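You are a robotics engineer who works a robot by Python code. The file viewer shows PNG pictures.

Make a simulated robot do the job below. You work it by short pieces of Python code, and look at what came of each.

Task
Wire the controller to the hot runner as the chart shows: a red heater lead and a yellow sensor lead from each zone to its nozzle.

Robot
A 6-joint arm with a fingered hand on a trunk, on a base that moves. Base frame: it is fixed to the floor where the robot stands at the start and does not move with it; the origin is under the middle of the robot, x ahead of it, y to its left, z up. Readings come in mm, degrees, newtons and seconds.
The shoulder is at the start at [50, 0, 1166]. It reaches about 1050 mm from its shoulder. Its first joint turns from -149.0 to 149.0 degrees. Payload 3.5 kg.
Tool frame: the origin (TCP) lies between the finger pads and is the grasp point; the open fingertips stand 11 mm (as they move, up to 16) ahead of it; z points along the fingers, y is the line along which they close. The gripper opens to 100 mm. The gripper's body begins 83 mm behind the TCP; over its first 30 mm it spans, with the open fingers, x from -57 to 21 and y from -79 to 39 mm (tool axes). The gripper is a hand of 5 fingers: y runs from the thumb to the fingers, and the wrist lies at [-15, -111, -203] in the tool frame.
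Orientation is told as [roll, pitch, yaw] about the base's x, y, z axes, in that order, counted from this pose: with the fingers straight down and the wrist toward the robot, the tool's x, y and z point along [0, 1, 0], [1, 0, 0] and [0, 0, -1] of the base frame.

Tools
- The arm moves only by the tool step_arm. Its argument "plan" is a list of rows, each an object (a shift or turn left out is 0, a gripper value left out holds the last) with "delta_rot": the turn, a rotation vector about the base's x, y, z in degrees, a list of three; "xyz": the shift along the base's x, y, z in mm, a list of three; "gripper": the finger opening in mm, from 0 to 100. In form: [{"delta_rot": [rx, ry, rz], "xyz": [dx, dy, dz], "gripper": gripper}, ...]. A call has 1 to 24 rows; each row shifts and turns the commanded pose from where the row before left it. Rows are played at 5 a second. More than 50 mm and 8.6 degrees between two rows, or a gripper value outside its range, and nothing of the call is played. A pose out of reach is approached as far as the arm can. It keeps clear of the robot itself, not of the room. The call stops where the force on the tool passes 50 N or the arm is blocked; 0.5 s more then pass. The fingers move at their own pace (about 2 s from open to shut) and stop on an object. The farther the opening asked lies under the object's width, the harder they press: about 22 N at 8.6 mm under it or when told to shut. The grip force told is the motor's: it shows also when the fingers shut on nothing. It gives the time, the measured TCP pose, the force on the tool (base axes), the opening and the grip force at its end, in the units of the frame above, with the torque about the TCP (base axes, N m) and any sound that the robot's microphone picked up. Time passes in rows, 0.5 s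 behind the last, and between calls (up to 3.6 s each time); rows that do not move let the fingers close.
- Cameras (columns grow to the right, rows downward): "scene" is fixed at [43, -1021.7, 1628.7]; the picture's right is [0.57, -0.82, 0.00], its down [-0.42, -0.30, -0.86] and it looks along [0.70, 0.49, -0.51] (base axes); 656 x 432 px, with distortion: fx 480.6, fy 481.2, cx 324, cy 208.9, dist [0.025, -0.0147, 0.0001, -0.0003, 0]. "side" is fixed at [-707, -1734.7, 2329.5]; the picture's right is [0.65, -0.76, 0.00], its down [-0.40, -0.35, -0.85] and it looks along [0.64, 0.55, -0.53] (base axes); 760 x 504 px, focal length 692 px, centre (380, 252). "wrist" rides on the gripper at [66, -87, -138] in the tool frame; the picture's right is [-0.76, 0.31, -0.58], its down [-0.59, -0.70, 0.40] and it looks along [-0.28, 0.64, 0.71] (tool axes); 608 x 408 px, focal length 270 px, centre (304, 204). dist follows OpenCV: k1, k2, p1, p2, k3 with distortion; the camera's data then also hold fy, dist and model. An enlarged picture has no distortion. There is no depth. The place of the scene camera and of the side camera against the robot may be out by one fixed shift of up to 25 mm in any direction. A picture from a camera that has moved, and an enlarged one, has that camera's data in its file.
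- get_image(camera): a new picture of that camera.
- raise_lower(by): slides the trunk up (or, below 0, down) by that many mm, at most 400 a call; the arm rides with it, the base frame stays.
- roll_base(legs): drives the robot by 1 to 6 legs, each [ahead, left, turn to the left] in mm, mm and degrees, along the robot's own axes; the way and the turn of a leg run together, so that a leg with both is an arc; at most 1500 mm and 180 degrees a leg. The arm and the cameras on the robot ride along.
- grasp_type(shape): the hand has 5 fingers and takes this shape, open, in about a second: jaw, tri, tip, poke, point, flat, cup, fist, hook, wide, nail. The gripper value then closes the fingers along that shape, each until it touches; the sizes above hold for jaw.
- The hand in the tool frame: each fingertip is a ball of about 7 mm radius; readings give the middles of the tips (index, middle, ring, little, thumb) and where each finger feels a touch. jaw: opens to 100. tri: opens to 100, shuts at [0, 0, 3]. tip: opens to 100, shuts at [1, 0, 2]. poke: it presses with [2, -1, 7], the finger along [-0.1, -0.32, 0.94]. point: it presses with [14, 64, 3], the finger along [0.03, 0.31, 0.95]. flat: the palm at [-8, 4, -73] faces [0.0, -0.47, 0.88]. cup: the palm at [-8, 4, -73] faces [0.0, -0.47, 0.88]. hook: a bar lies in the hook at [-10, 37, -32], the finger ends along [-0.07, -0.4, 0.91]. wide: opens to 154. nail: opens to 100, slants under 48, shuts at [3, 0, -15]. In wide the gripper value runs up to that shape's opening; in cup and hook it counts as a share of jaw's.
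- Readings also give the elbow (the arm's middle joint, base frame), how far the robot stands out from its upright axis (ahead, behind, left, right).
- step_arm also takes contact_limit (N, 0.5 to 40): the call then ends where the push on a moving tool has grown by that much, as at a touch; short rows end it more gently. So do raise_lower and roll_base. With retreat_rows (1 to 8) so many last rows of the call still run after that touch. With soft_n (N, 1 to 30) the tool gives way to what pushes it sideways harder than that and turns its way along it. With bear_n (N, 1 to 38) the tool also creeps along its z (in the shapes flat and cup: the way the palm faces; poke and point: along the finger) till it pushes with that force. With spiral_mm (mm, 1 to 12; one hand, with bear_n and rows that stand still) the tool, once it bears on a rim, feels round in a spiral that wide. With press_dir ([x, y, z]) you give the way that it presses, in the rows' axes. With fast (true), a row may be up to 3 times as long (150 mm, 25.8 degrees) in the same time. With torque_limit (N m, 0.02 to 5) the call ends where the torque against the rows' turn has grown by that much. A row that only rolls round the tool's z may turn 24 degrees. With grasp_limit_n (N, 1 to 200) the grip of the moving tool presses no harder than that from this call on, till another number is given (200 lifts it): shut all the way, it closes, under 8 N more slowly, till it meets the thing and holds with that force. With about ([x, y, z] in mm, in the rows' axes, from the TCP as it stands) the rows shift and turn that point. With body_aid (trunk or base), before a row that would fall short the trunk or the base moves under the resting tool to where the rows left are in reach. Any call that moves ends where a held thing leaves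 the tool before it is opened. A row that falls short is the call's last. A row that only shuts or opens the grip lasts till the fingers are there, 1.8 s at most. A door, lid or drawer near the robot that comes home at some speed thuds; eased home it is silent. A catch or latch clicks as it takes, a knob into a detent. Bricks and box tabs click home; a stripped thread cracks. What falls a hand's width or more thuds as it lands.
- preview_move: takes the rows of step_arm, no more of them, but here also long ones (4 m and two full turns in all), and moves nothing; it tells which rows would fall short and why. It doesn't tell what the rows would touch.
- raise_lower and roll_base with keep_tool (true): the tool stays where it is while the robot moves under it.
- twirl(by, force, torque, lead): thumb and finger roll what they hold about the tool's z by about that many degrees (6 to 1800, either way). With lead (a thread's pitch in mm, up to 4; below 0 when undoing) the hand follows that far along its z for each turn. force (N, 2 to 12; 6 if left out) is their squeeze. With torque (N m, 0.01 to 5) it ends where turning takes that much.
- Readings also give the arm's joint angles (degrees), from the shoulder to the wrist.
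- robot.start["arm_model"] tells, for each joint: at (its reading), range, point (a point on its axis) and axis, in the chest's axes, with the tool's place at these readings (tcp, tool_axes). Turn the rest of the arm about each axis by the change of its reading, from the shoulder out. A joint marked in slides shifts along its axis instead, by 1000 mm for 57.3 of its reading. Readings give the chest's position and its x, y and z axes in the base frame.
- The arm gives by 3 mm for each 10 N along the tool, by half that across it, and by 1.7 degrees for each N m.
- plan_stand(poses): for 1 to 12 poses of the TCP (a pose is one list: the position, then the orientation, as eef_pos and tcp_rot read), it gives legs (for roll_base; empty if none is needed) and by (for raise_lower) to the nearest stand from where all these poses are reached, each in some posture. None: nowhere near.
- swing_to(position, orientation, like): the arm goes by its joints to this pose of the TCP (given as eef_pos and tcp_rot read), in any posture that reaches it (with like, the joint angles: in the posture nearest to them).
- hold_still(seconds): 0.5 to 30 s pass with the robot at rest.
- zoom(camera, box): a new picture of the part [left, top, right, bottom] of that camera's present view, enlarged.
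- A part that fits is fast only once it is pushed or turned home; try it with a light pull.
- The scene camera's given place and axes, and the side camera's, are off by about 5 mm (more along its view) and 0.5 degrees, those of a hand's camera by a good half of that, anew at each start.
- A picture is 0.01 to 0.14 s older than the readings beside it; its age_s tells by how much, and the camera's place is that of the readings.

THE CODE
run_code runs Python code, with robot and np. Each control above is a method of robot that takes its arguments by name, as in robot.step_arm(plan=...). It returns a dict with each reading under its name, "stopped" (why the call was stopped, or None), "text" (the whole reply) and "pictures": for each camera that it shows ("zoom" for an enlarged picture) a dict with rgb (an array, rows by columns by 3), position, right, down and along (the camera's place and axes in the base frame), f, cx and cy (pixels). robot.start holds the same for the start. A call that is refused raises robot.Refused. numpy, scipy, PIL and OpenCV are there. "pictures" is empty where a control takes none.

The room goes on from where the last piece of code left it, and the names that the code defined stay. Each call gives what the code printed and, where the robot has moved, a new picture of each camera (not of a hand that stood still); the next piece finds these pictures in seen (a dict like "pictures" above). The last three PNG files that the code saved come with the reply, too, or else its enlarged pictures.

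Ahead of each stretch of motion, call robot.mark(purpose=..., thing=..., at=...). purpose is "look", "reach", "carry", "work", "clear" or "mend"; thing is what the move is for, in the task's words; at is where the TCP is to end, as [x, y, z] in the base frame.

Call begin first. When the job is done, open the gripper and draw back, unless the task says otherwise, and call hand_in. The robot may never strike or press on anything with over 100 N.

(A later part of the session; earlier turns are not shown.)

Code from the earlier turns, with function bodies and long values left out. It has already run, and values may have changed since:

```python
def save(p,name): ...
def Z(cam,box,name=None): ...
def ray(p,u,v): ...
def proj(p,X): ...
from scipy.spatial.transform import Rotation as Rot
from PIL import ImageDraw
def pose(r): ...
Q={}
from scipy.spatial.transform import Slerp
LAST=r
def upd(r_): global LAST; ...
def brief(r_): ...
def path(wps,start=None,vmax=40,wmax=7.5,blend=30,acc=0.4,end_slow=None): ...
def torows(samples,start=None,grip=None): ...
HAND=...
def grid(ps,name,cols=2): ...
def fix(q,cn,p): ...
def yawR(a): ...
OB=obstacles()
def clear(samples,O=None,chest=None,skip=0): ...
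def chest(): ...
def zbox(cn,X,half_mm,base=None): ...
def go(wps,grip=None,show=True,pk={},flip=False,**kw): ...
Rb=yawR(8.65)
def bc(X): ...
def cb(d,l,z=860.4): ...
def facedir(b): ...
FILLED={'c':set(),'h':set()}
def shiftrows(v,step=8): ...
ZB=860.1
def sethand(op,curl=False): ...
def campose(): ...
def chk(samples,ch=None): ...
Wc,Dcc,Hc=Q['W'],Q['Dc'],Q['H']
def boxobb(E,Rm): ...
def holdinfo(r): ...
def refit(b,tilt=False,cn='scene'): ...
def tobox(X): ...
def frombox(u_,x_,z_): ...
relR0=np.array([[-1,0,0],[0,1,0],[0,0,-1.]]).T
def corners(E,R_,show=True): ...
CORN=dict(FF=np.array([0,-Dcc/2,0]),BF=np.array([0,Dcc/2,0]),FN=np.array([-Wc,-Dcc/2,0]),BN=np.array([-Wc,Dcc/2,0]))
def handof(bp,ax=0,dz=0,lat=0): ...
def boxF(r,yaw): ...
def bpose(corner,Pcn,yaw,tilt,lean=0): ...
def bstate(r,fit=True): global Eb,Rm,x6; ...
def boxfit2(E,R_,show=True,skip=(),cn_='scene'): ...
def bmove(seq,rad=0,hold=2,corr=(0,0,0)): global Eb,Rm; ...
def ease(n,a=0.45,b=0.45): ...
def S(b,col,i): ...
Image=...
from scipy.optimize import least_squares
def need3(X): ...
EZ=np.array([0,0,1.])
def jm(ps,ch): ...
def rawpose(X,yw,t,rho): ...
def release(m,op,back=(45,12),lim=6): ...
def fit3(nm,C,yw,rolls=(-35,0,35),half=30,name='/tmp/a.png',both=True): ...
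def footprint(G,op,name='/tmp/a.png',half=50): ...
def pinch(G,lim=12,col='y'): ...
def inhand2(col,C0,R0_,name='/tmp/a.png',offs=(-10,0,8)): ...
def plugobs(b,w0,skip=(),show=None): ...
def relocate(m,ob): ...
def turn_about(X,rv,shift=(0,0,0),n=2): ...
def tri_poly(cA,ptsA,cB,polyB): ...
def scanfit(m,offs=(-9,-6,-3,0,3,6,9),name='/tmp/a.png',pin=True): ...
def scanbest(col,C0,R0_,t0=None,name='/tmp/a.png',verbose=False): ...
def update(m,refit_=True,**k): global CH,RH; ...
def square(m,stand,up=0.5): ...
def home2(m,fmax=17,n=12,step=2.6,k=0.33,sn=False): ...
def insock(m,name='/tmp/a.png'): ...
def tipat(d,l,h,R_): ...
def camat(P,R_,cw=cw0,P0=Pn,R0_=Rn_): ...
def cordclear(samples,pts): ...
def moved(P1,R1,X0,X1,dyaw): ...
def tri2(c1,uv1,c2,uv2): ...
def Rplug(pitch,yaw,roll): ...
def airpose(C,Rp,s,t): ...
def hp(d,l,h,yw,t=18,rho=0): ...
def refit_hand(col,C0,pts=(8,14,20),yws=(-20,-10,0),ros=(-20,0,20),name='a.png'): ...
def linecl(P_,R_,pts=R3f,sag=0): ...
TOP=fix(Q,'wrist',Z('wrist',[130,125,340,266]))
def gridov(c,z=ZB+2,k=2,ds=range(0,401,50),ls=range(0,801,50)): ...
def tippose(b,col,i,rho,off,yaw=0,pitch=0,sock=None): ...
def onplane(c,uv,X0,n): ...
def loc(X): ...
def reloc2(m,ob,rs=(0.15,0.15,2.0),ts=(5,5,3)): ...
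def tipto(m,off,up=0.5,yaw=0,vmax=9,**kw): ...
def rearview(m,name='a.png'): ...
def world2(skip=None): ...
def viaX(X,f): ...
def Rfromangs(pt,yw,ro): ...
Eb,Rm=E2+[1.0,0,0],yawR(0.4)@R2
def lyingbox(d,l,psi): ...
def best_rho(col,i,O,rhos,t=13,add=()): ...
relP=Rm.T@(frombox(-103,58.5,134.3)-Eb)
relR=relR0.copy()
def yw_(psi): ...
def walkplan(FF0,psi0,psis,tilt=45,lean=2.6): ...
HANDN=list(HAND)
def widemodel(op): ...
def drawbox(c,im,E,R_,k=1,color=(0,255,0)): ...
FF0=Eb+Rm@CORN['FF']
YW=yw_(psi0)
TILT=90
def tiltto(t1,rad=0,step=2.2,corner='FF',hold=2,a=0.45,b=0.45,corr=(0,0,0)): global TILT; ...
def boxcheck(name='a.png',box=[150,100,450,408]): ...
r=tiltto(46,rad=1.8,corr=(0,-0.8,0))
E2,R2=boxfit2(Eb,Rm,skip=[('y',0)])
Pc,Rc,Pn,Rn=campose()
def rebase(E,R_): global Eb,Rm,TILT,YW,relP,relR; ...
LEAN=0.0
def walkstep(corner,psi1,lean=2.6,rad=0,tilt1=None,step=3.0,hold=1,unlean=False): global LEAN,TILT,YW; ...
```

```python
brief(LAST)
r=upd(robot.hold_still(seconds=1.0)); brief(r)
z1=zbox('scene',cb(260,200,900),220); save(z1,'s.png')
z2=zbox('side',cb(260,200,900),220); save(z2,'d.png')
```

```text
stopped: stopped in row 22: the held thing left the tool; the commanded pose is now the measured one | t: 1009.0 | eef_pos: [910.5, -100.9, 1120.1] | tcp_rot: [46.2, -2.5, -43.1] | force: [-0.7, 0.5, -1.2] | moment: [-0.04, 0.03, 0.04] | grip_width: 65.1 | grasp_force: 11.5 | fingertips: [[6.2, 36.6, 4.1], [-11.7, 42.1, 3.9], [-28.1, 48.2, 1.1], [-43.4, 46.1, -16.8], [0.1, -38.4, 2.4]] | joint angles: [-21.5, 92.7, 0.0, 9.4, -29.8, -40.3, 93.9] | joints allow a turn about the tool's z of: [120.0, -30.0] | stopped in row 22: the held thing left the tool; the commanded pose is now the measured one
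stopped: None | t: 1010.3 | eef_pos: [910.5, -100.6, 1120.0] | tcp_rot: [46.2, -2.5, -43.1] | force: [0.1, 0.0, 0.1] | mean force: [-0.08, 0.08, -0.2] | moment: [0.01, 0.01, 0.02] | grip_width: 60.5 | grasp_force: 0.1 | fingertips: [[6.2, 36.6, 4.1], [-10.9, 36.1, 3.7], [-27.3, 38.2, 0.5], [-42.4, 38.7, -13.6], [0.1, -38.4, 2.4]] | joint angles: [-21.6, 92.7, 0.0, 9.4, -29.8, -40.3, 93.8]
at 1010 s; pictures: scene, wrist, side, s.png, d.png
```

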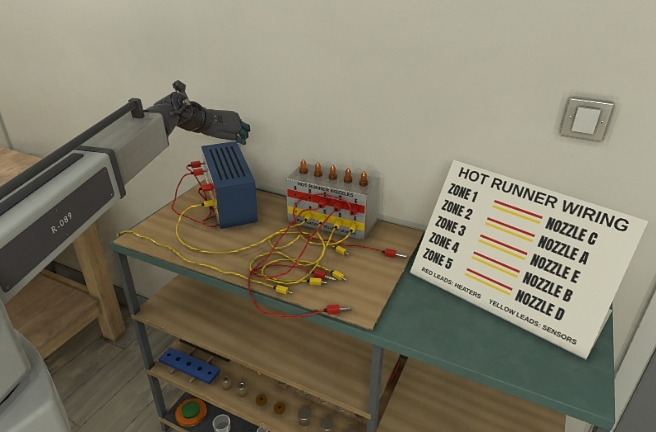

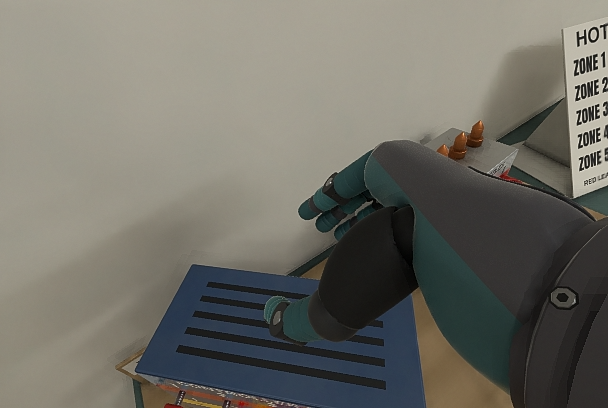

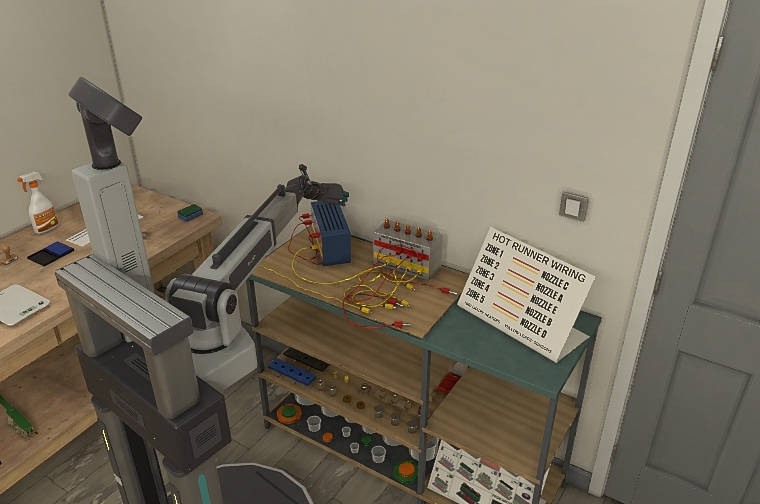

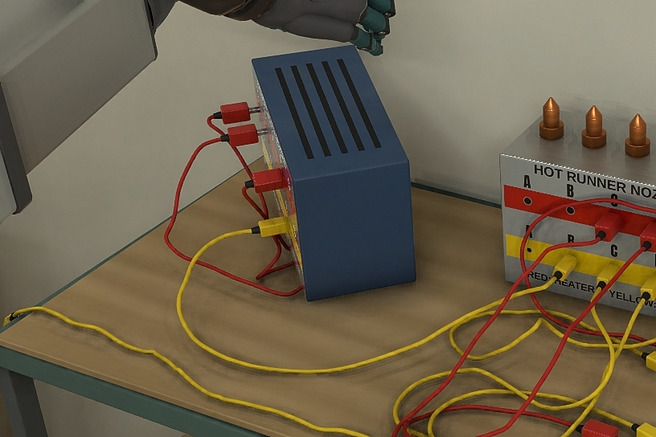

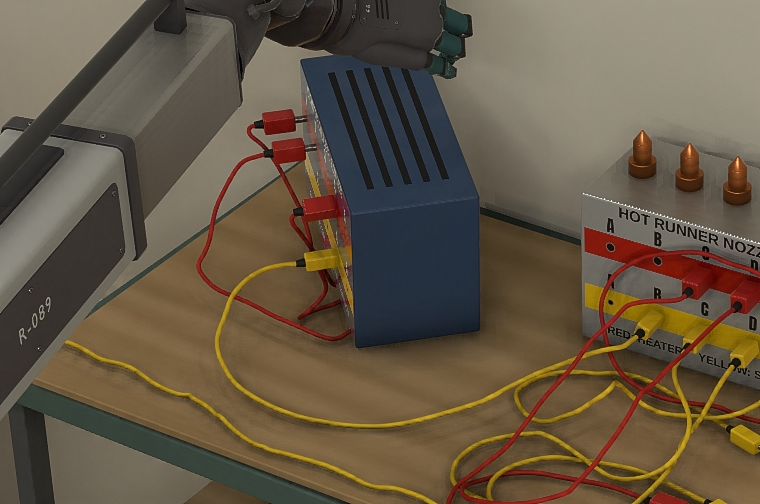

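```python
zw=Z('wrist',[90,240,340,408]); save(zw,'w.png')
cs=fix(Q,'scene',z1); cd=fix(Q,'side',z2); cw=fix(Q,'wrist',robot.get_image(camera='wrist')['pictures']['wrist'])
def Vb(u,x,z): return np.array([u,x,z],float)
h_=Dcc/2
obsP=[(cs,Vb(0,-h_,0),(305,303)),(cs,Vb(0,h_,0),(417,281)),(cs,Vb(0,-h_,Hc),(291,180)),(cs,Vb(0,h_,Hc),(411,160)),(cs,Vb(-Wc,-h_,Hc),(251,58)),(cs,Vb(-Wc,h_,Hc),(355,44)),
      (cd,Vb(0,-h_,0),(356,349)),(cd,Vb(0,h_,0),(482,330)),(cd,Vb(0,-h_,Hc),(351,212)),(cd,Vb(0,h_,Hc),(481,194)),(cd,Vb(-Wc,-h_,Hc),(301,58)),
      (cw,Vb(-Wc,h_,Hc),(192,264)),(cw,Vb(-Wc,-h_,Hc),(135,371))]
def fitcorners(obsP,E0,R0_):
    def f(x):
        R_=Rot.from_rotvec(np.radians(x[3:])).as_matrix()@R0_
        return np.concatenate([(proj(c,E0+x[:3]+R_@v)-uv)*np.linalg.norm(E0-c['position'])/c['f'] for c,v,uv in obsP])
    s=least_squares(f,np.zeros(6),loss='soft_l1'); R_=Rot.from_rotvec(np.radians(s.x[3:])).as_matrix()@R0_; E=E0+s.x[:3]
    print('res',s.fun.round(1).tolist(),'psi,tilt,lean',round(8.65-np.degrees(np.arctan2(R_[1,1],R_[0,1]))+90,1),np.degrees([np.arctan2(-R_[2,0],R_[2,2]),np.arcsin(R_[2,1])]).round(1)); corners(E,R_); return E,R_
E3,R3_=fitcorners(obsP,*bpose('FF',FF0,yw_(140),15))
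print('top corners',[(bc(E3+R3_@Vb(-Wc,x,Hc)).round(),round((E3+R3_@Vb(-Wc,x,Hc))[2]-ZB)) for x in (-h_,h_)])
print('sign',bc(OB['sign'][0]),OB['sign'][0][2]-ZB,OB['sign'][2],'wall d',bc(OB['wall'][0])[0]-50)
```

```text
res [2.5, -0.5, -0.0, 0.5, 1.9, -1.5, -1.2, -0.8, 0.6, 0.0, 0.5, -0.4, 0.3, 0.3, -0.9, 1.3, 0.3, 0.2, -0.7, 0.9, -0.4, 0.5, 0.9, -0.6, -2.3, 0.6] psi,tilt,lean 132.9 [ 5.  -0.2]
{'FF': ([174.0, 235.0], np.float64(-0.4)), 'BF': ([254.0, 309.0], np.float64(-0.8)), 'FN': ([336.0, 61.0], np.float64(20.5)), 'BN': ([416.0, 136.0], np.float64(20.1))}
top corners [(array([328.,  71.]), 164), (array([408., 145.]), 164)]
sign [411.  66.] 31.899999999999977 [ 5. 58. 32.] wall d 439.9999999999997
at 1010 s; pictures: w.png
```

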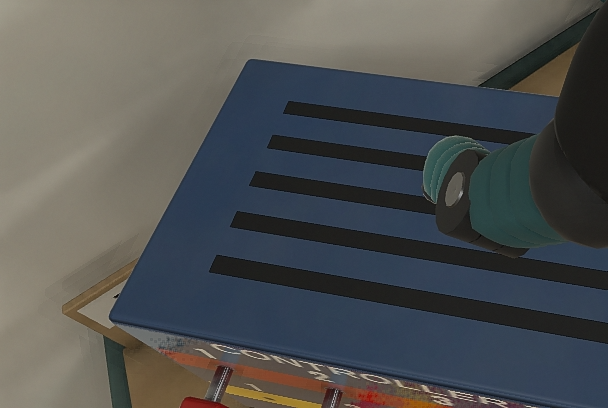

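```python
import linecache,re
Eb,Rm=E3,R3_; STAND=(Eb.copy(),Rm.copy()); OB['c']=boxobb(Eb,Rm)
ks=[k for k in linecache.cache if re.match(r'code\d+$',k)]; print(len(ks))
out=[]
for k in sorted(ks,key=lambda s:int(s[4:])):
    src=''.join(linecache.cache[k][2]) if len(linecache.cache[k])>1 else ''
    for mm in re.finditer(r"robot\.mark\(purpose='(\w+)',thing=(['\"])(.*?)\2",src):
        if 'controller' in mm.group(3) and int(k[4:])<400: out.append(f'{k[4:]}:{mm.group(1)}:{mm.group(3)[:70]}')
print('\n'.join(out)[:7500])
```

```text
500
8:reach:yellow sensor lead, controller end
15:reach:yellow sensor lead 1, controller end
20:carry:yellow sensor lead 1 to controller zone 1
44:work:draw yellow sensor lead 1 out from under the controller
57:mend:free yellow sensor lead 5 from the corner of the controller
98:reach:controller (stands on the leads)
103:reach:controller (stands on the leads)
104:reach:controller (stands on the leads)
106:reach:controller (stands on the leads)
108:mend:controller: fingertip grip
109:carry:controller: take up its weight
111:mend:controller: regrip at its near end
113:reach:controller, near end
113:carry:controller: lift its near end off the leads
118:carry:controller: swing it off the leads on its far edge
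125:mend:controller: regrip its near end after the slip
126:mend:controller: lift its near end off the leads
129:mend:controller: set its near end down
132:clear:controller
135:mend:red heater lead 4: draw its cord loose from under the controller
138:reach:red heater lead 1, left plug (as a rest for the controller)
140:carry:red heater lead 1, left plug: lay it behind the controller as a rest
142:reach:controller, near end
143:carry:controller: lift its near end and swing it onto the rest plug
146:clear:controller
149:mend:red heater lead 2: draw its cord loose from under the controller
152:mend:red heater lead 2: press its cord down out of the controller\
153:mend:red heater lead 2: press its cord down out of the controller\
160:reach:controller, near end
161:carry:controller: swing it off the leads to the free strip at the back
166:mend:controller: slide the trapped red plug forward with it
167:mend:controller: ease off the push
178:mend:controller
181:mend:controller
183:mend:controller
184:mend:controller
186:mend:controller
190:mend:controller
192:mend:controller
197:mend:controller
199:mend:controller
200:mend:controller
208:clear:controller
232:look:red heater leads under the controller
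240:mend:red heater lead stuck under the controller
242:mend:red heater lead stuck under the controller
at 1010 s; pictures: none, as the robot has not moved
```

```python
print(refit('h'),Q['hx'],Q['hy'],Q['ha'])
FILLED['c']|={('y',3)}
cn=corners(Eb,Rm); FFp=cn['FF'].copy(); FFp[2]=860.1; psi=132.9
relP=Rm.T@(frombox(-103,58.5,134.3)-Eb); relR=relR0.copy()
seq=[bpose('FF',FFp,yw_(psi),5)]+[bpose('FF',FFp,yw_(p),9) for p in np.linspace(psi,85,6)]
BF1=corners(*seq[-1],False)['BF']; seq+=[bpose('BF',BF1,yw_(97),4)]
for d_,l_,p in [(265,280,105),(240,330,95),(219,373,78)]: seq.append(bpose('BF',cb(d_,l_,860.1),yw_(p),0))
hs=[handof(b) for b in seq]; Pre=(frombox(-103,58.5,190),Rm@relR0); hs=[Pre]+hs
for cx in range(20,261,40):
    print(cx,[(cy,jm(hs,(cx,cy,1213))) for cy in range(-360,161,60)])
HAND[:]=widemodel(126); print(clear([hs[1],Pre],world2(),chest=(120,0,1213)))
```

```text
((array([ 980. , -378.8,  -78.5]), np.float64(0.13290959173315287)), 3) 979.4 -379.3415993036978 -78.3415730609461
{'FF': ([174.0, 235.0], np.float64(-0.4)), 'BF': ([254.0, 309.0], np.float64(-0.8)), 'FN': ([336.0, 61.0], np.float64(20.5)), 'BN': ([416.0, 136.0], np.float64(20.1))}
20 [(-360, -25), (-300, -18), (-240, -11), (-180, -6), (-120, -2), (-60, 0), (0, 2), (60, 2), (120, 1)]
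60 [(-360, -15), (-300, -7), (-240, -1), (-180, 4), (-120, 8), (-60, 11), (0, 13), (60, 13), (120, 12)]
100 [(-360, -5), (-300, 2), (-240, 9), (-180, 8), (-120, 7), (-60, 8), (0, 11), (60, 16), (120, 23)]
140 [(-360, 4), (-300, 5), (-240, 0), (-180, -2), (-120, -3), (-60, -2), (0, 0), (60, 5), (120, 12)]
180 [(-360, 2), (-300, -4), (-240, -10), (-180, -13), (-120, -15), (-60, -13), (0, -10), (60, -4), (120, 2)]
220 [(-360, -6), (-300, -15), (-240, -21), (-180, -25), (-120, -26), (-60, -25), (0, -21), (60, -15), (120, -7)]
260 [(-360, -16), (-300, -25), (-240, -32), (-180, -36), (-120, -38), (-60, -36), (0, -32), (60, -25), (120, -16)]
{'c': (3.0, 0, 0), 'wall': (16.7, 0, 3), 'cr0': (24.7, 0, 0)}
at 1010 s; pictures: 2429_zoom.png
```

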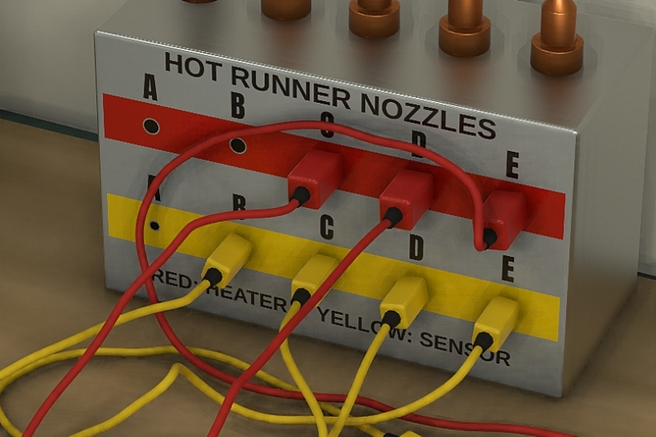

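```python
robot.mark(purpose='mend',thing='controller: lift its near end off the red plug',at=[float(x) for x in frombox(-103,58.5,134.3)])
r=upd(robot.roll_base(legs=[[16,230,0]])); print(r['eef_pos'],r['stopped'],chest())
P1,R1=pose(LAST); Pre=(frombox(-103,56,185),Rm@relR0); HAND[:]=widemodel(128)
Rm_=Slerp([0,1],Rot.from_matrix([R1,Pre[1]]))
W=[(Pre[0]+[-25,25,35],Rm_(0.75).as_matrix()),Pre]
sm=path(W,vmax=32,blend=20); print(len(sm),chk(sm),clear(sm,world2()))
assert not chk(sm) and min(v[0] for v in clear(sm,world2()).values())>10
r=go(W,grip=128,pk=dict(vmax=32,blend=20))
cw=fix(Q,'wrist',robot.get_image(camera='wrist')['pictures']['wrist']); im=Image.fromarray(np.asarray(cw['rgb'])).resize((1216,816),Image.LANCZOS); drawbox(cw,im,Eb,Rm,2); im.save('a.png')
```

```text
[924.3, 134.4, 1119.2] None (array([  86. , -139.4, 1213.6]), np.float64(0.3953346047597427))
8 [] {'c': (37.9, 7, 0), 'wall': (20.4, 7, 3)}
stopped: None | t: 1014.2 | eef_pos: [980.8, 5.2, 1063.2] | tcp_rot: [5.2, 0.2, -34.1] | force: [1.2, 0.0, 0.4] | moment: [-0.01, -0.01, -0.01] | grip_width: 126.7 | grasp_force: 0.1 | fingertips: [[6.9, 69.1, -7.3], [-10.7, 71.8, -4.8], [-28.4, 71.7, -9.0], [-44.4, 66.4, -31.1], [-1.4, -71.5, -4.0]] | joint angles: [-13.6, 93.8, 0.0, 16.0, -25.6, -66.5, 54.5] | joints allow a turn about the tool's z of: [30.0, -100.0]
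at 1014 s; pictures: scene, wrist, side, a.png
```

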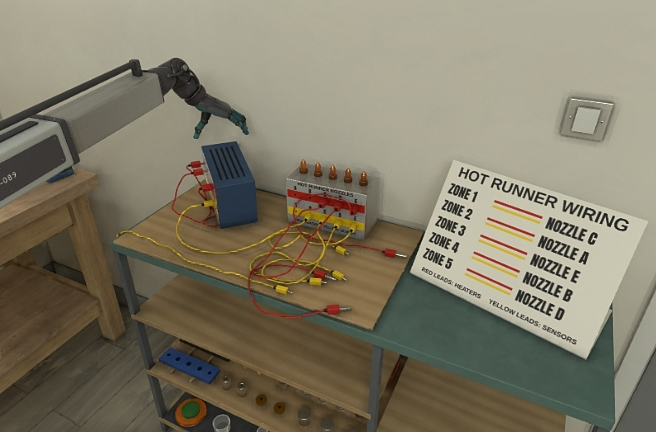

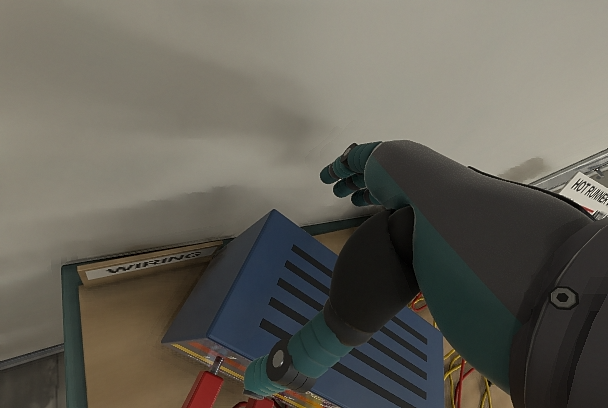

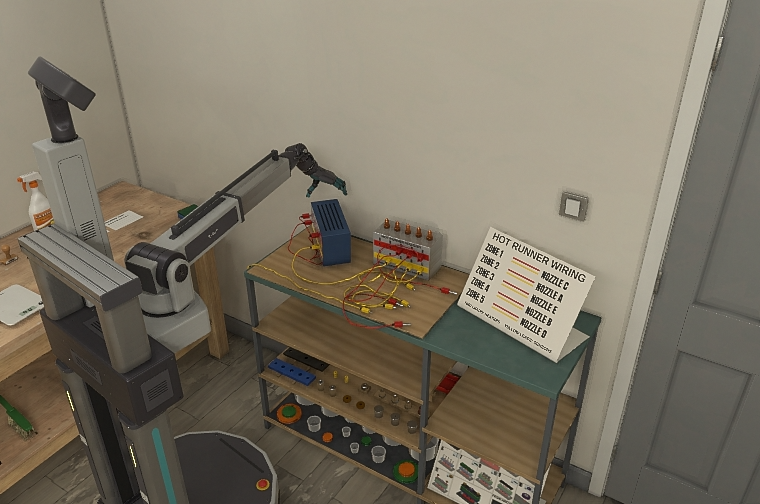

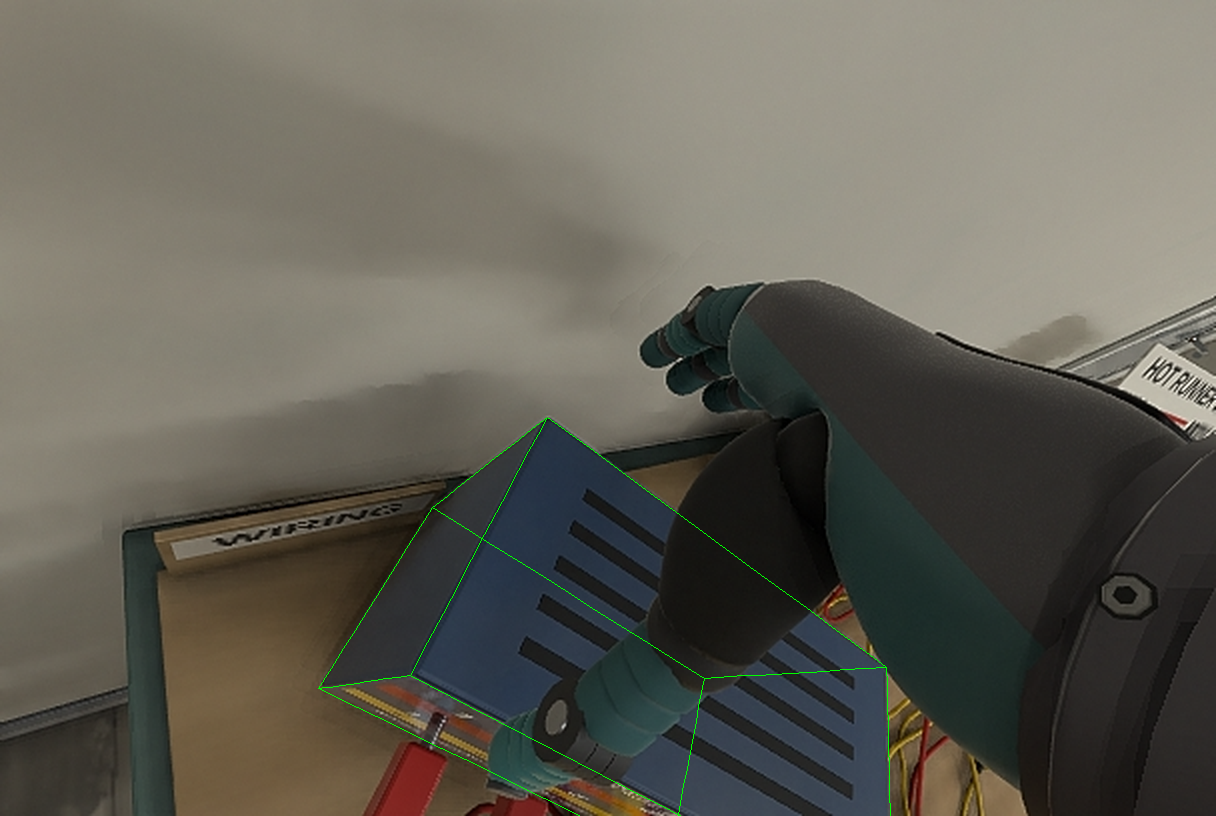

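```python
o=OB['sign']; im=Image.fromarray(np.asarray(cw['rgb'])).resize((1216,816),Image.LANCZOS); dr=ImageDraw.Draw(im)
for sy in (-1,1):
    for sz in (-1,1):
        u,v=proj(cw,o[0]+o[1]@(o[2]*[-1,sy,sz]))*2; dr.ellipse([u-4,v-4,u+4,v+4],outline=(0,255,0))
im.crop((60,380,660,780)).save('b.png')
Pc,Rc,Pn,Rn=campose(); sm=path([(frombox(-102,57.5,150),Rm@relR0),(frombox(-102,58,134),Rm@relR0)],start=(Pc,Rc),vmax=16,blend=5,end_slow=0.25)
rows=torows(sm,start=(Pc,Rc))
for i,row in enumerate(rows): row['gripper']=128 if i<len(rows)-2 else 123
r=upd(robot.step_arm(plan=rows)); brief(r)
Pc,Rc,Pn,Rn=campose(); print(tobox(Pc))
def wristbox(name='a.png',box=[150,100,450,408]):
    c=fix(Q,'wrist',Z('wrist',box)); im=Image.fromarray(np.asarray(c['rgb'])); drawbox(c,im,Eb,Rm); im.save(name)
wristbox()
```

```text
stopped: None | t: 1015.9 | eef_pos: [979.6, 13.8, 1010.5] | tcp_rot: [4.9, 0.4, -34.1] | force: [0.3, -0.3, -0.6] | moment: [0.0, 0.0, -0.02] | grip_width: 123.2 | grasp_force: 0.2 | fingertips: [[6.0, 67.0, -6.7], [-11.5, 66.9, -3.1], [-28.5, 68.8, -6.6], [-44.9, 64.4, -28.3], [0.6, -68.9, -2.7]] | joint angles: [-14.3, 90.0, 0.0, 16.1, -26.8, -63.7, 56.9] | joints allow a turn about the tool's z of: [30.0, -100.0]
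[-103.5   55.   132.6]
at 1016 s; pictures: scene, wrist, side, b.png, a.png
```

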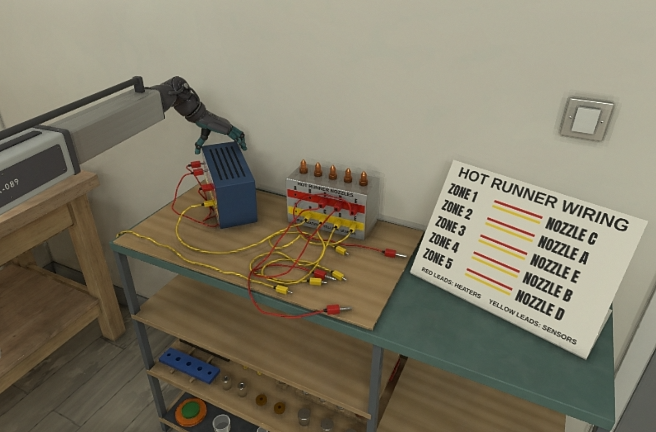

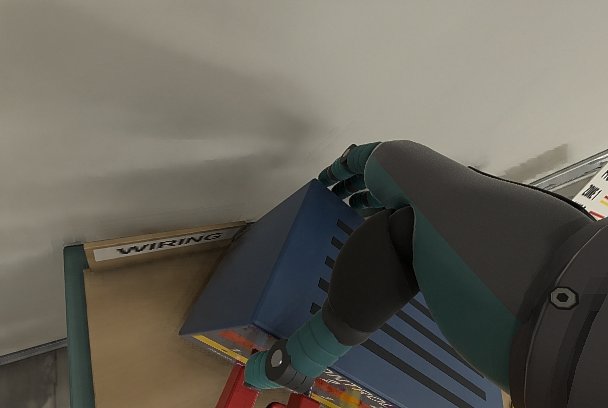

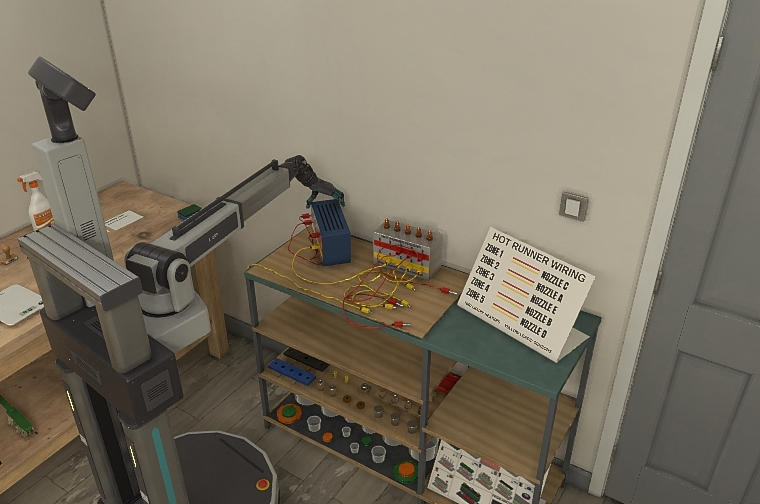

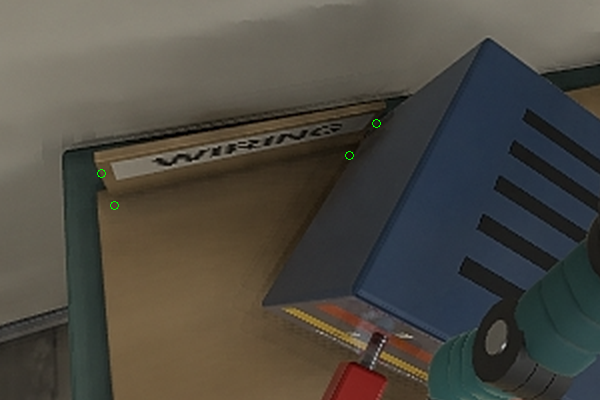

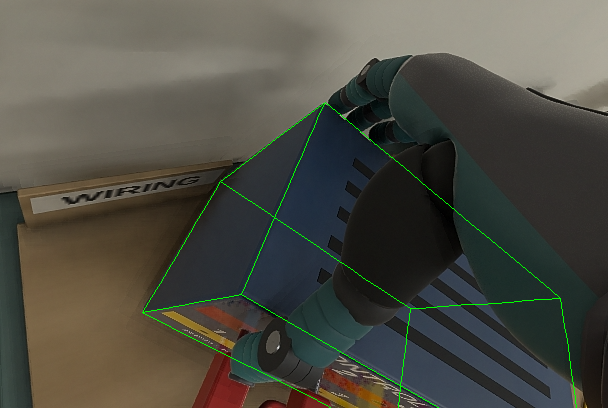

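```python
OB['sign']=(OB['sign'][0]+Rb@[14,0,0],OB['sign'][1],OB['sign'][2])
r=upd(robot.step_arm(plan=[{'xyz':[float(x) for x in Rm@[0,2.2,0]]},{'gripper':60},{},{}])); holdinfo(r); print(r['fingertips'])
Pc,Rc,Pn,Rn=campose(); print('hand in box',tobox(Pc)); rebase(Eb,Rm); boxF(r,YW); wristbox()
```

```text
[982.6, 11.0, 1013.4] [5.0, 0.4, -33.9] F [-1.4, -0.4, 4.0] M [0.08, -0.01, 0.14] 22.2 [[6.9, 53.8, -10.9], [-11.3, 53.0, 1.5], [-27.8, 51.9, -9.9], None, [-0.3, -56.7, -6.3]] None None
[[5.8, 61.2, -1.9], [-10.7, 58.0, 2.5], [-28.5, 60.1, -2.5], [-43.2, 50.4, -19.0], [0.0, -61.8, 1.8]]
hand in box [-102.    57.2  136.1]
psi 132.9 tilt 5.0 rel [-221.1    2.7  136.1]
F axial,back,up [0.6 0.  3.6] M [-0.   0.1  0.1] grip 22.2 [[6.9, 53.8, -10.9], [-11.3, 53.0, 1.5], [-27.8, 51.9, -9.9], None, [-0.3, -56.7, -6.3]] None None
at 1017 s; pictures: scene, wrist, side, a.png
```

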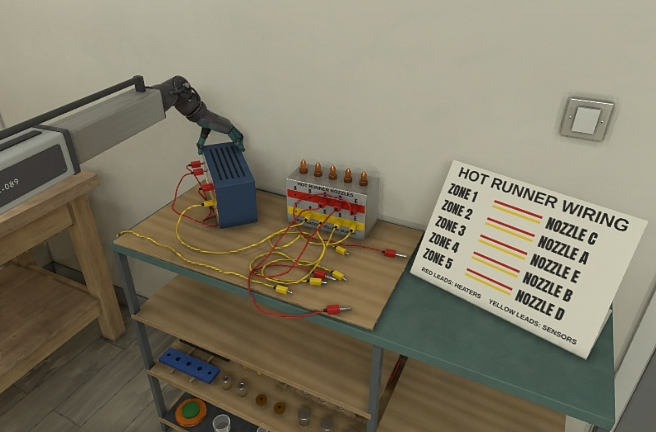

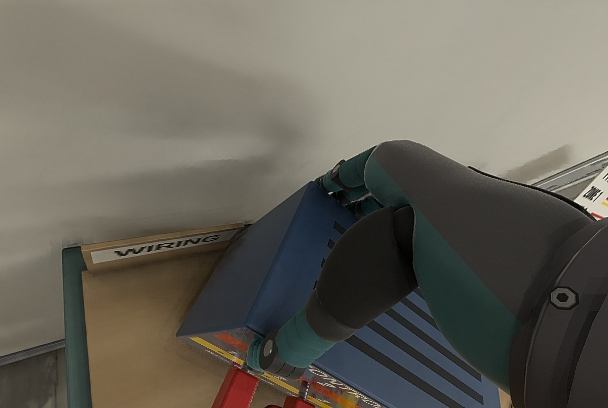

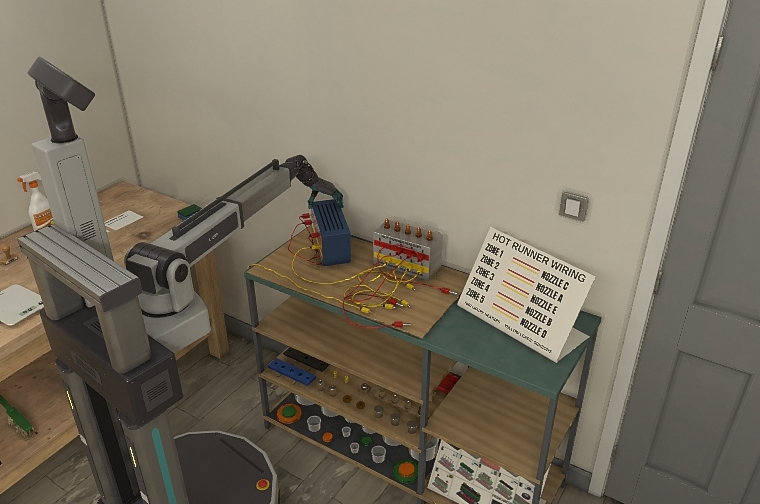

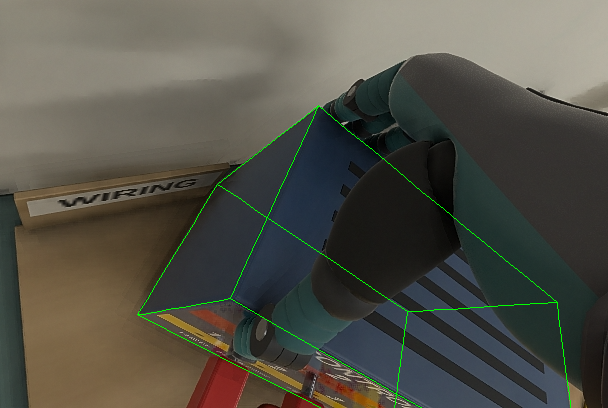

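```python
FFp=corners(Eb,Rm,False)['FF']; FFp[2]=860.1; ya=YW; h0=handof(bpose('FF',FFp,ya,5.0)); sm=[]
for k in range(1,6):
    f=np.clip((k-2)/3,0,1); tk=min(k/3,1); sm.append(handof(bpose('FF',FFp,ya,5+2.3*f),ax=2.2*tk,dz=7.0*tk))
assert not chk(sm)
r=upd(robot.step_arm(plan=torows(sm,start=h0))); boxF(r,ya); Pa=campose()[0]
Ua=yawR(ya)[:,0]
if not r['stopped']:
    r=upd(robot.step_arm(plan=shiftrows(Ua*16,4),contact_limit=13)); boxF(r,ya)
Pb=campose()[0]; print('hand moved',(yawR(ya).T@(Pb-Pa)).round(1))
def fitnow(E,R_,name='a.png',half=170):
    cs=fix(Q,'scene',zbox('scene',E+R_@[-100,-20,60],half)); im=Image.fromarray(np.asarray(cs['rgb'])); drawbox(cs,im,E,R_); im.save(name); return cs
E_,R_=bpose('FF',FFp,ya,7.3); cs=fitnow(E_,R_); print(refit('h'))
```

```text
F axial,back,up [ -6.8  -1.1 -18.5] M [ 0.3 -0.1  0.1] grip 21.7 [[8.6, 53.8, -6.7], [-9.5, 53.4, -1.8], [-27.2, 52.8, -8.4], None, [2.8, -56.4, -3.7]] None None
F axial,back,up [-13.7   0.7 -10.9] M [ 0.3 -0.1  0.2] grip 22.2 [[8.6, 55.2, -6.1], [-8.6, 55.0, -2.3], [-27.7, 53.9, -7.2], None, [7.0, -55.1, -1.4]] stopped in row 4: the force on the tool changed by as much as was asked; the commanded pose now lies on the row's line, as far along as the tool got None
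hand moved [ 4.6 -2.8 -1.7]
((array([ 979.9, -378.9,  -78.4]), np.float64(0.1323761508404857)), 3)
at 1020 s; pictures: scene, wrist, side, a.png
```

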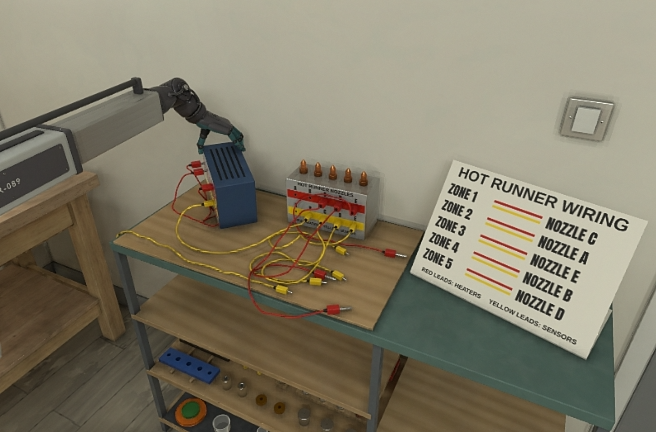

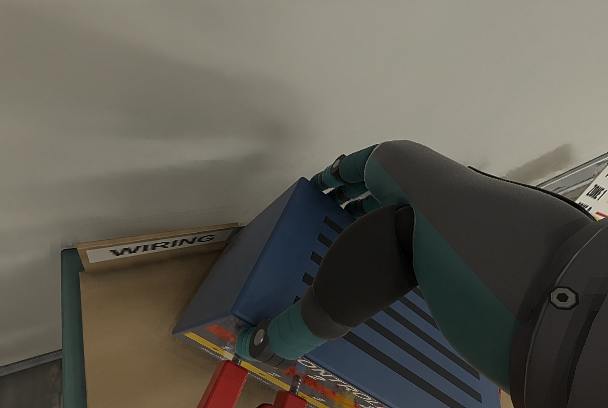

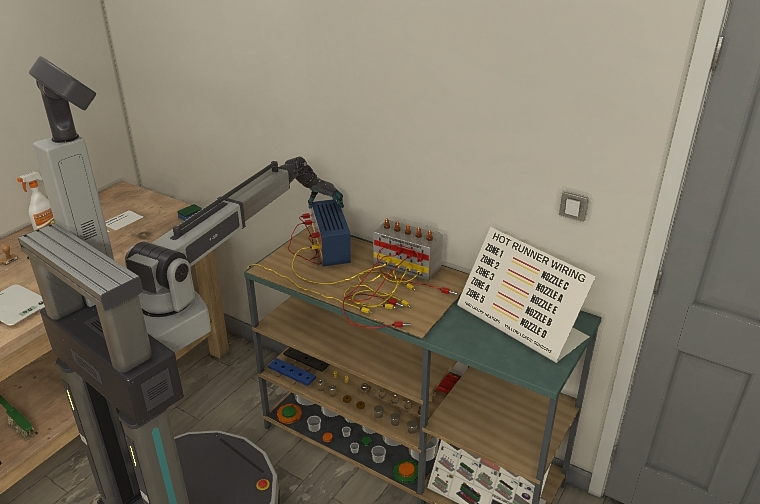

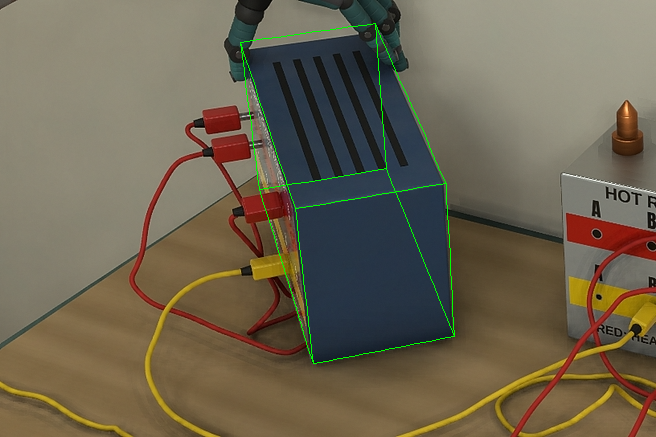

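```python
cwz=fix(Q,'wrist',Z('wrist',[150,150,450,351])); im=Image.fromarray(np.asarray(cwz['rgb'])).resize((1216,816),Image.LANCZOS); E_,R_=bpose('FF',FFp,ya,5.3); drawbox(cwz,im,E_,R_,2); im.save('a.png')
cs=fitnow(E_,R_,'b.png'); Pc,Rc,Pn,Rn=campose(); v=R_.T@(Pc-E_); print(v+[Wc/2+Wc/2,Dcc/2,0]-[Wc/2,0,0],LAST['fingertips'])
```

```text
[-95.6  55.9 137.1] [[9.1, 61.2, -1.7], [-8.5, 59.6, 1.3], [-28.1, 61.3, -3.0], [-43.2, 50.4, -19.0], [8.1, -60.2, 2.6]]
at 1020 s; pictures: a.png, b.png
```

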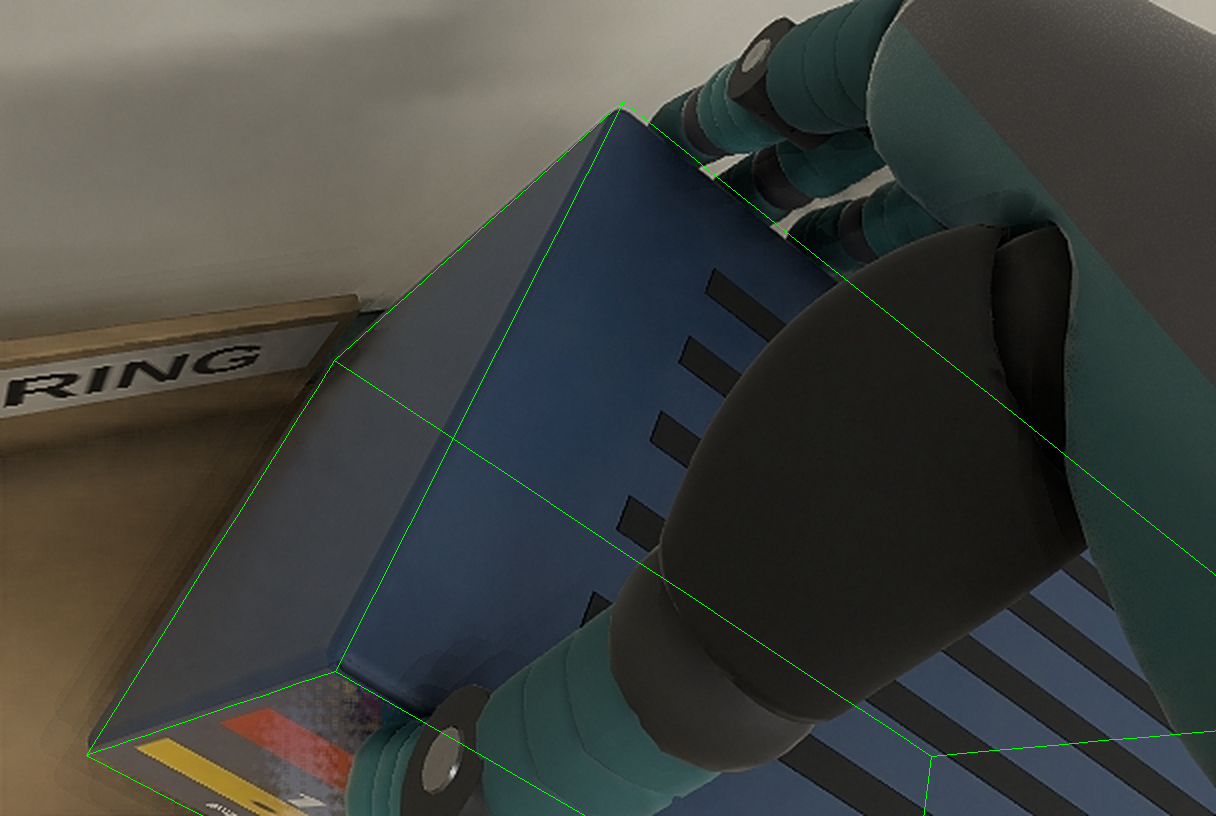

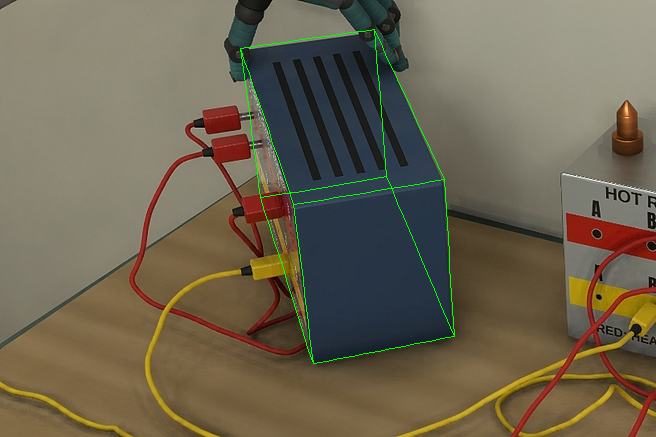

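```python
robot.mark(purpose='clear',thing='controller',at=[float(x) for x in pose(LAST)[0]+[-30,-20,70]])
r=upd(robot.step_arm(plan=[{'xyz':[float(x) for x in -Ua*3.5-EZ*2]},{'xyz':[float(x) for x in -Ua*2-EZ*2]}])); boxF(r,ya)
r=upd(robot.step_arm(plan=[{'gripper':126}])); print(r['force'],r['grip_width'])
r=upd(robot.step_arm(plan=shiftrows(np.array([-3,-3,30]),15))); print(r['force'],r['stopped'])
cs=fitnow(Eb,Rm,'b.png')
zr=fix(Q,'scene',zbox('scene',cb(255,480,930),85)); save(zr,'a.png')
```

```text
F axial,back,up [-5.4  0.4 -4.4] M [ 0.2 -0.   0.1] grip 21.7 [[7.6, 54.8, -6.3], [-10.5, 54.7, -2.1], [-27.6, 53.8, -6.6], None, [6.2, -55.2, -0.7]] None None
[-0.2, -0.6, 0.2] 126.8
[0.1, 0.8, -0.2] None
at 1025 s; pictures: scene, wrist, side, b.png, a.png
```

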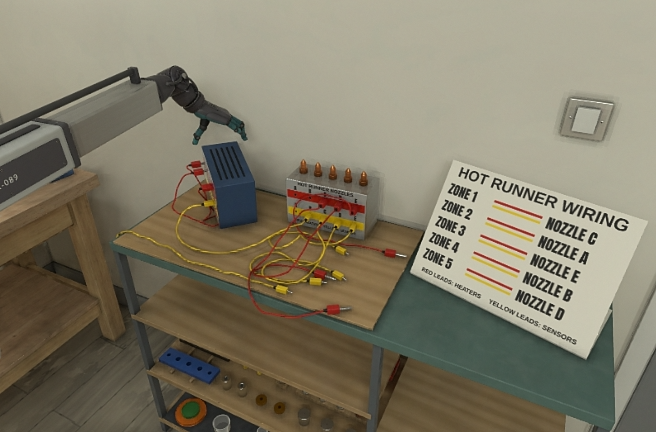

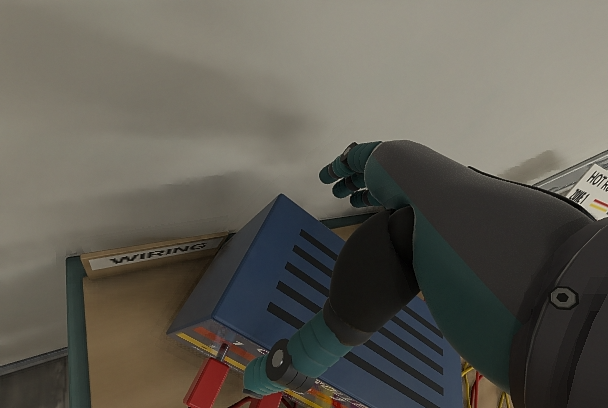

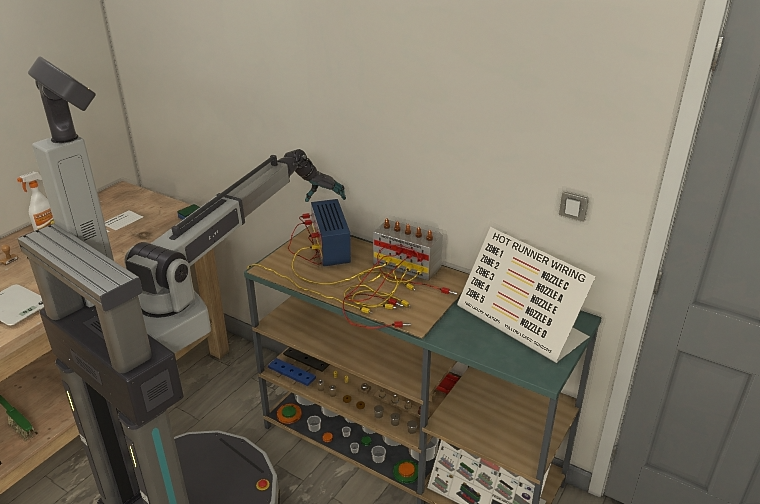

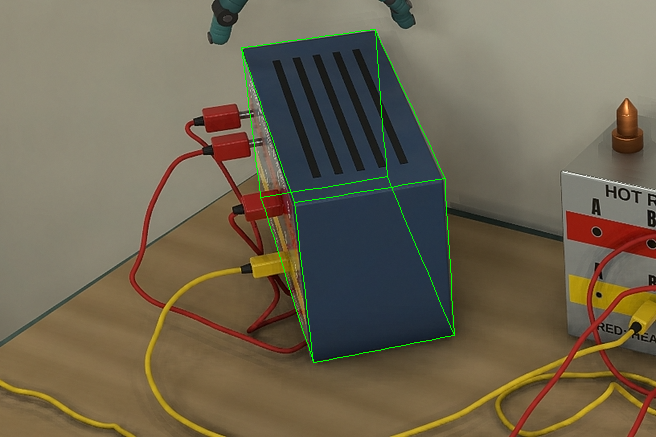

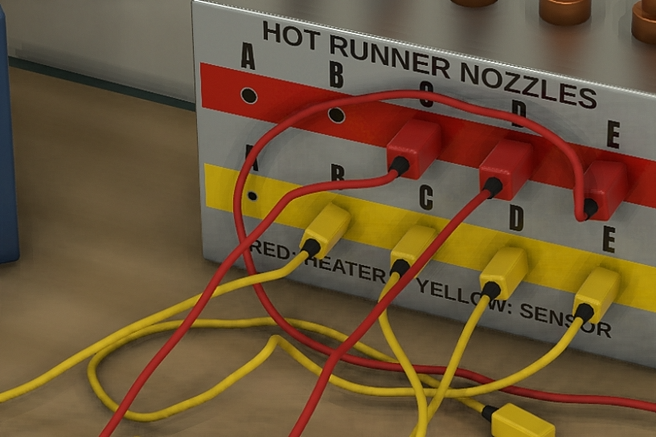

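```python
polyT=np.array([(772,168),(760,125),(730,95),(660,82),(560,88),(480,100),(400,130),(320,175),(260,230),(232,300),(238,360),(280,410),(340,440),(410,450),(480,435),(540,405),(600,372),(680,352),(760,310),(885,262)])/2
oS=np.array([249,95.5])-proj(zr,S('h','r',0)); oT=np.array([193,201])/2-proj(TOP,S('h','r',0)); print(oS,oT)
ptsS=np.array([(578,170),(555,138),(500,120),(440,100),(385,96),(330,105),(280,128),(248,165),(238,210),(248,265),(275,315),(320,348),(400,365)],float)
dh=facedir('h'); Uh=yawR(Q['ha'])[:,0]; sA=S('h','r',0)
def locA(X): v=X-sA; return np.round([-v@dh,v@Uh,X[2]-ZB],0)
R5=[]
for (u,v) in ptsS-oS:
    o,d=ray(zr,u,v); d=d/np.linalg.norm(d); cand=[]
    ss=np.r_[0,np.cumsum(np.linalg.norm(np.diff(polyT,axis=0),axis=1))]; t_=np.arange(0,ss[-1],0.5); PB=np.c_[np.interp(t_,ss,polyT[:,0]),np.interp(t_,ss,polyT[:,1])]-oT
    X=np.array([onplane(zr,(u,v),sA-dh*a,dh) for a in np.arange(2,80,1.0)]); D_=np.linalg.norm(proj(TOP,X)[:,None]-PB[None],axis=2).min(1); j=D_.argmin()
    print(locA(X[j]),bc(X[j]).round(),round(D_[j],1),'a range',(np.where(D_<2)[0][[0,-1]]+2).tolist() if (D_<2).any() else None); R5.append(X[j])
R5=np.array(R5)
```

```text
[ 0.1 -1. ] [-4.5 -2. ]
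[ 28. 174. 116.] [274. 593.] 0.3 a range [26, 30]
[ 27. 162. 129.] [274. 581.] 0.7 a range [4, 28]
[  3. 127. 117.] [296. 545.] 0.1 a range [2, 57]
[  3.  98. 121.] [295. 516.] 0.2 a range [2, 79]
[  2.  70. 116.] [294. 488.] 0.6 a range [2, 3]
[  2.  43. 105.] [293. 461.] 0.5 a range [2, 4]
[ 7. 19. 90.] [286. 437.] 0.6 a range [6, 8]
[15.  6. 71.] [278. 425.] 0.3 a range [14, 16]
[23.  4. 51.] [270. 423.] 0.4 a range [22, 24]
[32. 13. 28.] [261. 433.] 0.3 a range [31, 35]
[43. 32. 11.] [251. 452.] 0.1 a range [36, 59]
[53. 60.  7.] [243. 480.] 0.2 a range [2, 56]
[52. 99.  8.] [246. 520.] 0.2 a range [50, 54]
at 1025 s; pictures: none, as the robot has not moved
```

```python
HAND[:]=HANDN; sethand(18); ch=np.array(LAST['chest position']); yh=Q['ha']+90
def atA(a,u,z): X=sA-dh*a+Uh*u; X[2]=ZB+z; return X
Gc=rawpose(atA(26,6.5,44),yh,25,0); Hc_=rawpose(atA(52,6.5,74),yh,25,0)
print(clear([Gc,Hc_],world2()),jm([Gc,Hc_],ch))
Up=[rawpose(cb(d_,l_,ZB+z_),yh,25,0) for d_,l_,z_ in [(250,410,80),(240,395,180),(235,395,300)]]; print(jm(Up,ch),clear(Up,world2()))
P1,R1=pose(LAST); Rm_=Slerp([0,1],Rot.from_matrix([R1,Hc_[1]]))
Wa=[(P1+[-20,-30,45],Rm_(0.1).as_matrix()),(cb(255,330,ZB+215),Rm_(0.6).as_matrix())]
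Wb=[(cb(232,415,ZB+140),Rm_(0.95).as_matrix()),Hc_]
HAND[:]=widemodel(128); sm=path(Wa,vmax=42); print(len(sm),chk(sm),clear(sm,world2()))
sethand(100); print(clear([Wa[-1]],world2())); sethand(40); sm=path(Wb,start=Wa[-1],vmax=36); print(len(sm),chk(sm),clear(sm,world2()))
```

```text
{'c': (29.3, 0, 15), 'h': (17.8, 0, 3), 'board': (36.8, 0, 0), 'hy2': (35.7, 0, 4), 'hy2b': (37.9, 0, 4), 'hr2': (34.4, 0, 4), 'hr2b': (38.2, 0, 4), 'hy1': (1.8, 0, 3), 'hy1b': (4.6, 0, 3)} 30
38 {'h': (33.8, 0, 3), 'hy1': (39.0, 0, 3)}
8 [] {'c': (36.6, 0, 0), 'wall': (34.7, 0, 3)}
{}
8 [] {'hr2': (34.5, 7, 4), 'hr2b': (30.4, 7, 4), 'hy1': (26.5, 7, 3), 'hy1b': (23.2, 7, 3)}
at 1025 s; pictures: none, as the robot has not moved
```

```python
robot.mark(purpose='reach',thing='red heater lead from nozzle E, by its cord',at=[float(x) for x in Gc[0]])
r=go(Wa,pk=dict(vmax=42),show=False)
r=upd(robot.grasp_type(shape='nail'))
Hc_=rawpose(atA(54,5,80),yh,25,-3); Wb=[(cb(232,412,ZB+140),Rm_(0.95).as_matrix()),Hc_]
r=go(Wb,grip=16,pk=dict(vmax=30,end_slow=0.3))
w0=robot.get_image(camera='wrist')['pictures']['wrist']
zw=fix(Q,'wrist',zbox('wrist',atA(22,10,50),50,w0)); zs=fix(Q,'scene',zbox('scene',atA(22,10,50),50))
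out=[]
for c in (zw,zs):
    im=Image.fromarray(np.asarray(c['rgb'])); dr=ImageDraw.Draw(im)
    for X in list(R5[5:12])+[S('h','y',0),S('h','r',0)]: u,v=proj(c,X); dr.ellipse([u-3,v-3,u+3,v+3],outline=(0,255,0))
    out.append(np.array(im))
grid(out,'a.png')
```

```text
stopped: None | t: 1030.8 | eef_pos: [913.9, -308.2, 924.7] | tcp_rot: [25.2, -3.1, -78.3] | force: [0.3, 0.5, -0.8] | moment: [-0.01, -0.02, 0.02] | grip_width: 16.5 | grasp_force: 0.1 | fingertips: [[3.5, 15.1, -15.1], [-8.9, -10.5, -31.3], [-22.2, -15.7, -41.9], [-33.2, -17.1, -48.4], [2.1, -15.6, -15.5]] | joint angles: [6.1, 79.8, 0.0, 10.9, -40.8, -51.1, 98.6] | joints allow a turn about the tool's z of: [100.0, -40.0]
at 1031 s; pictures: scene, wrist, side, a.png
```

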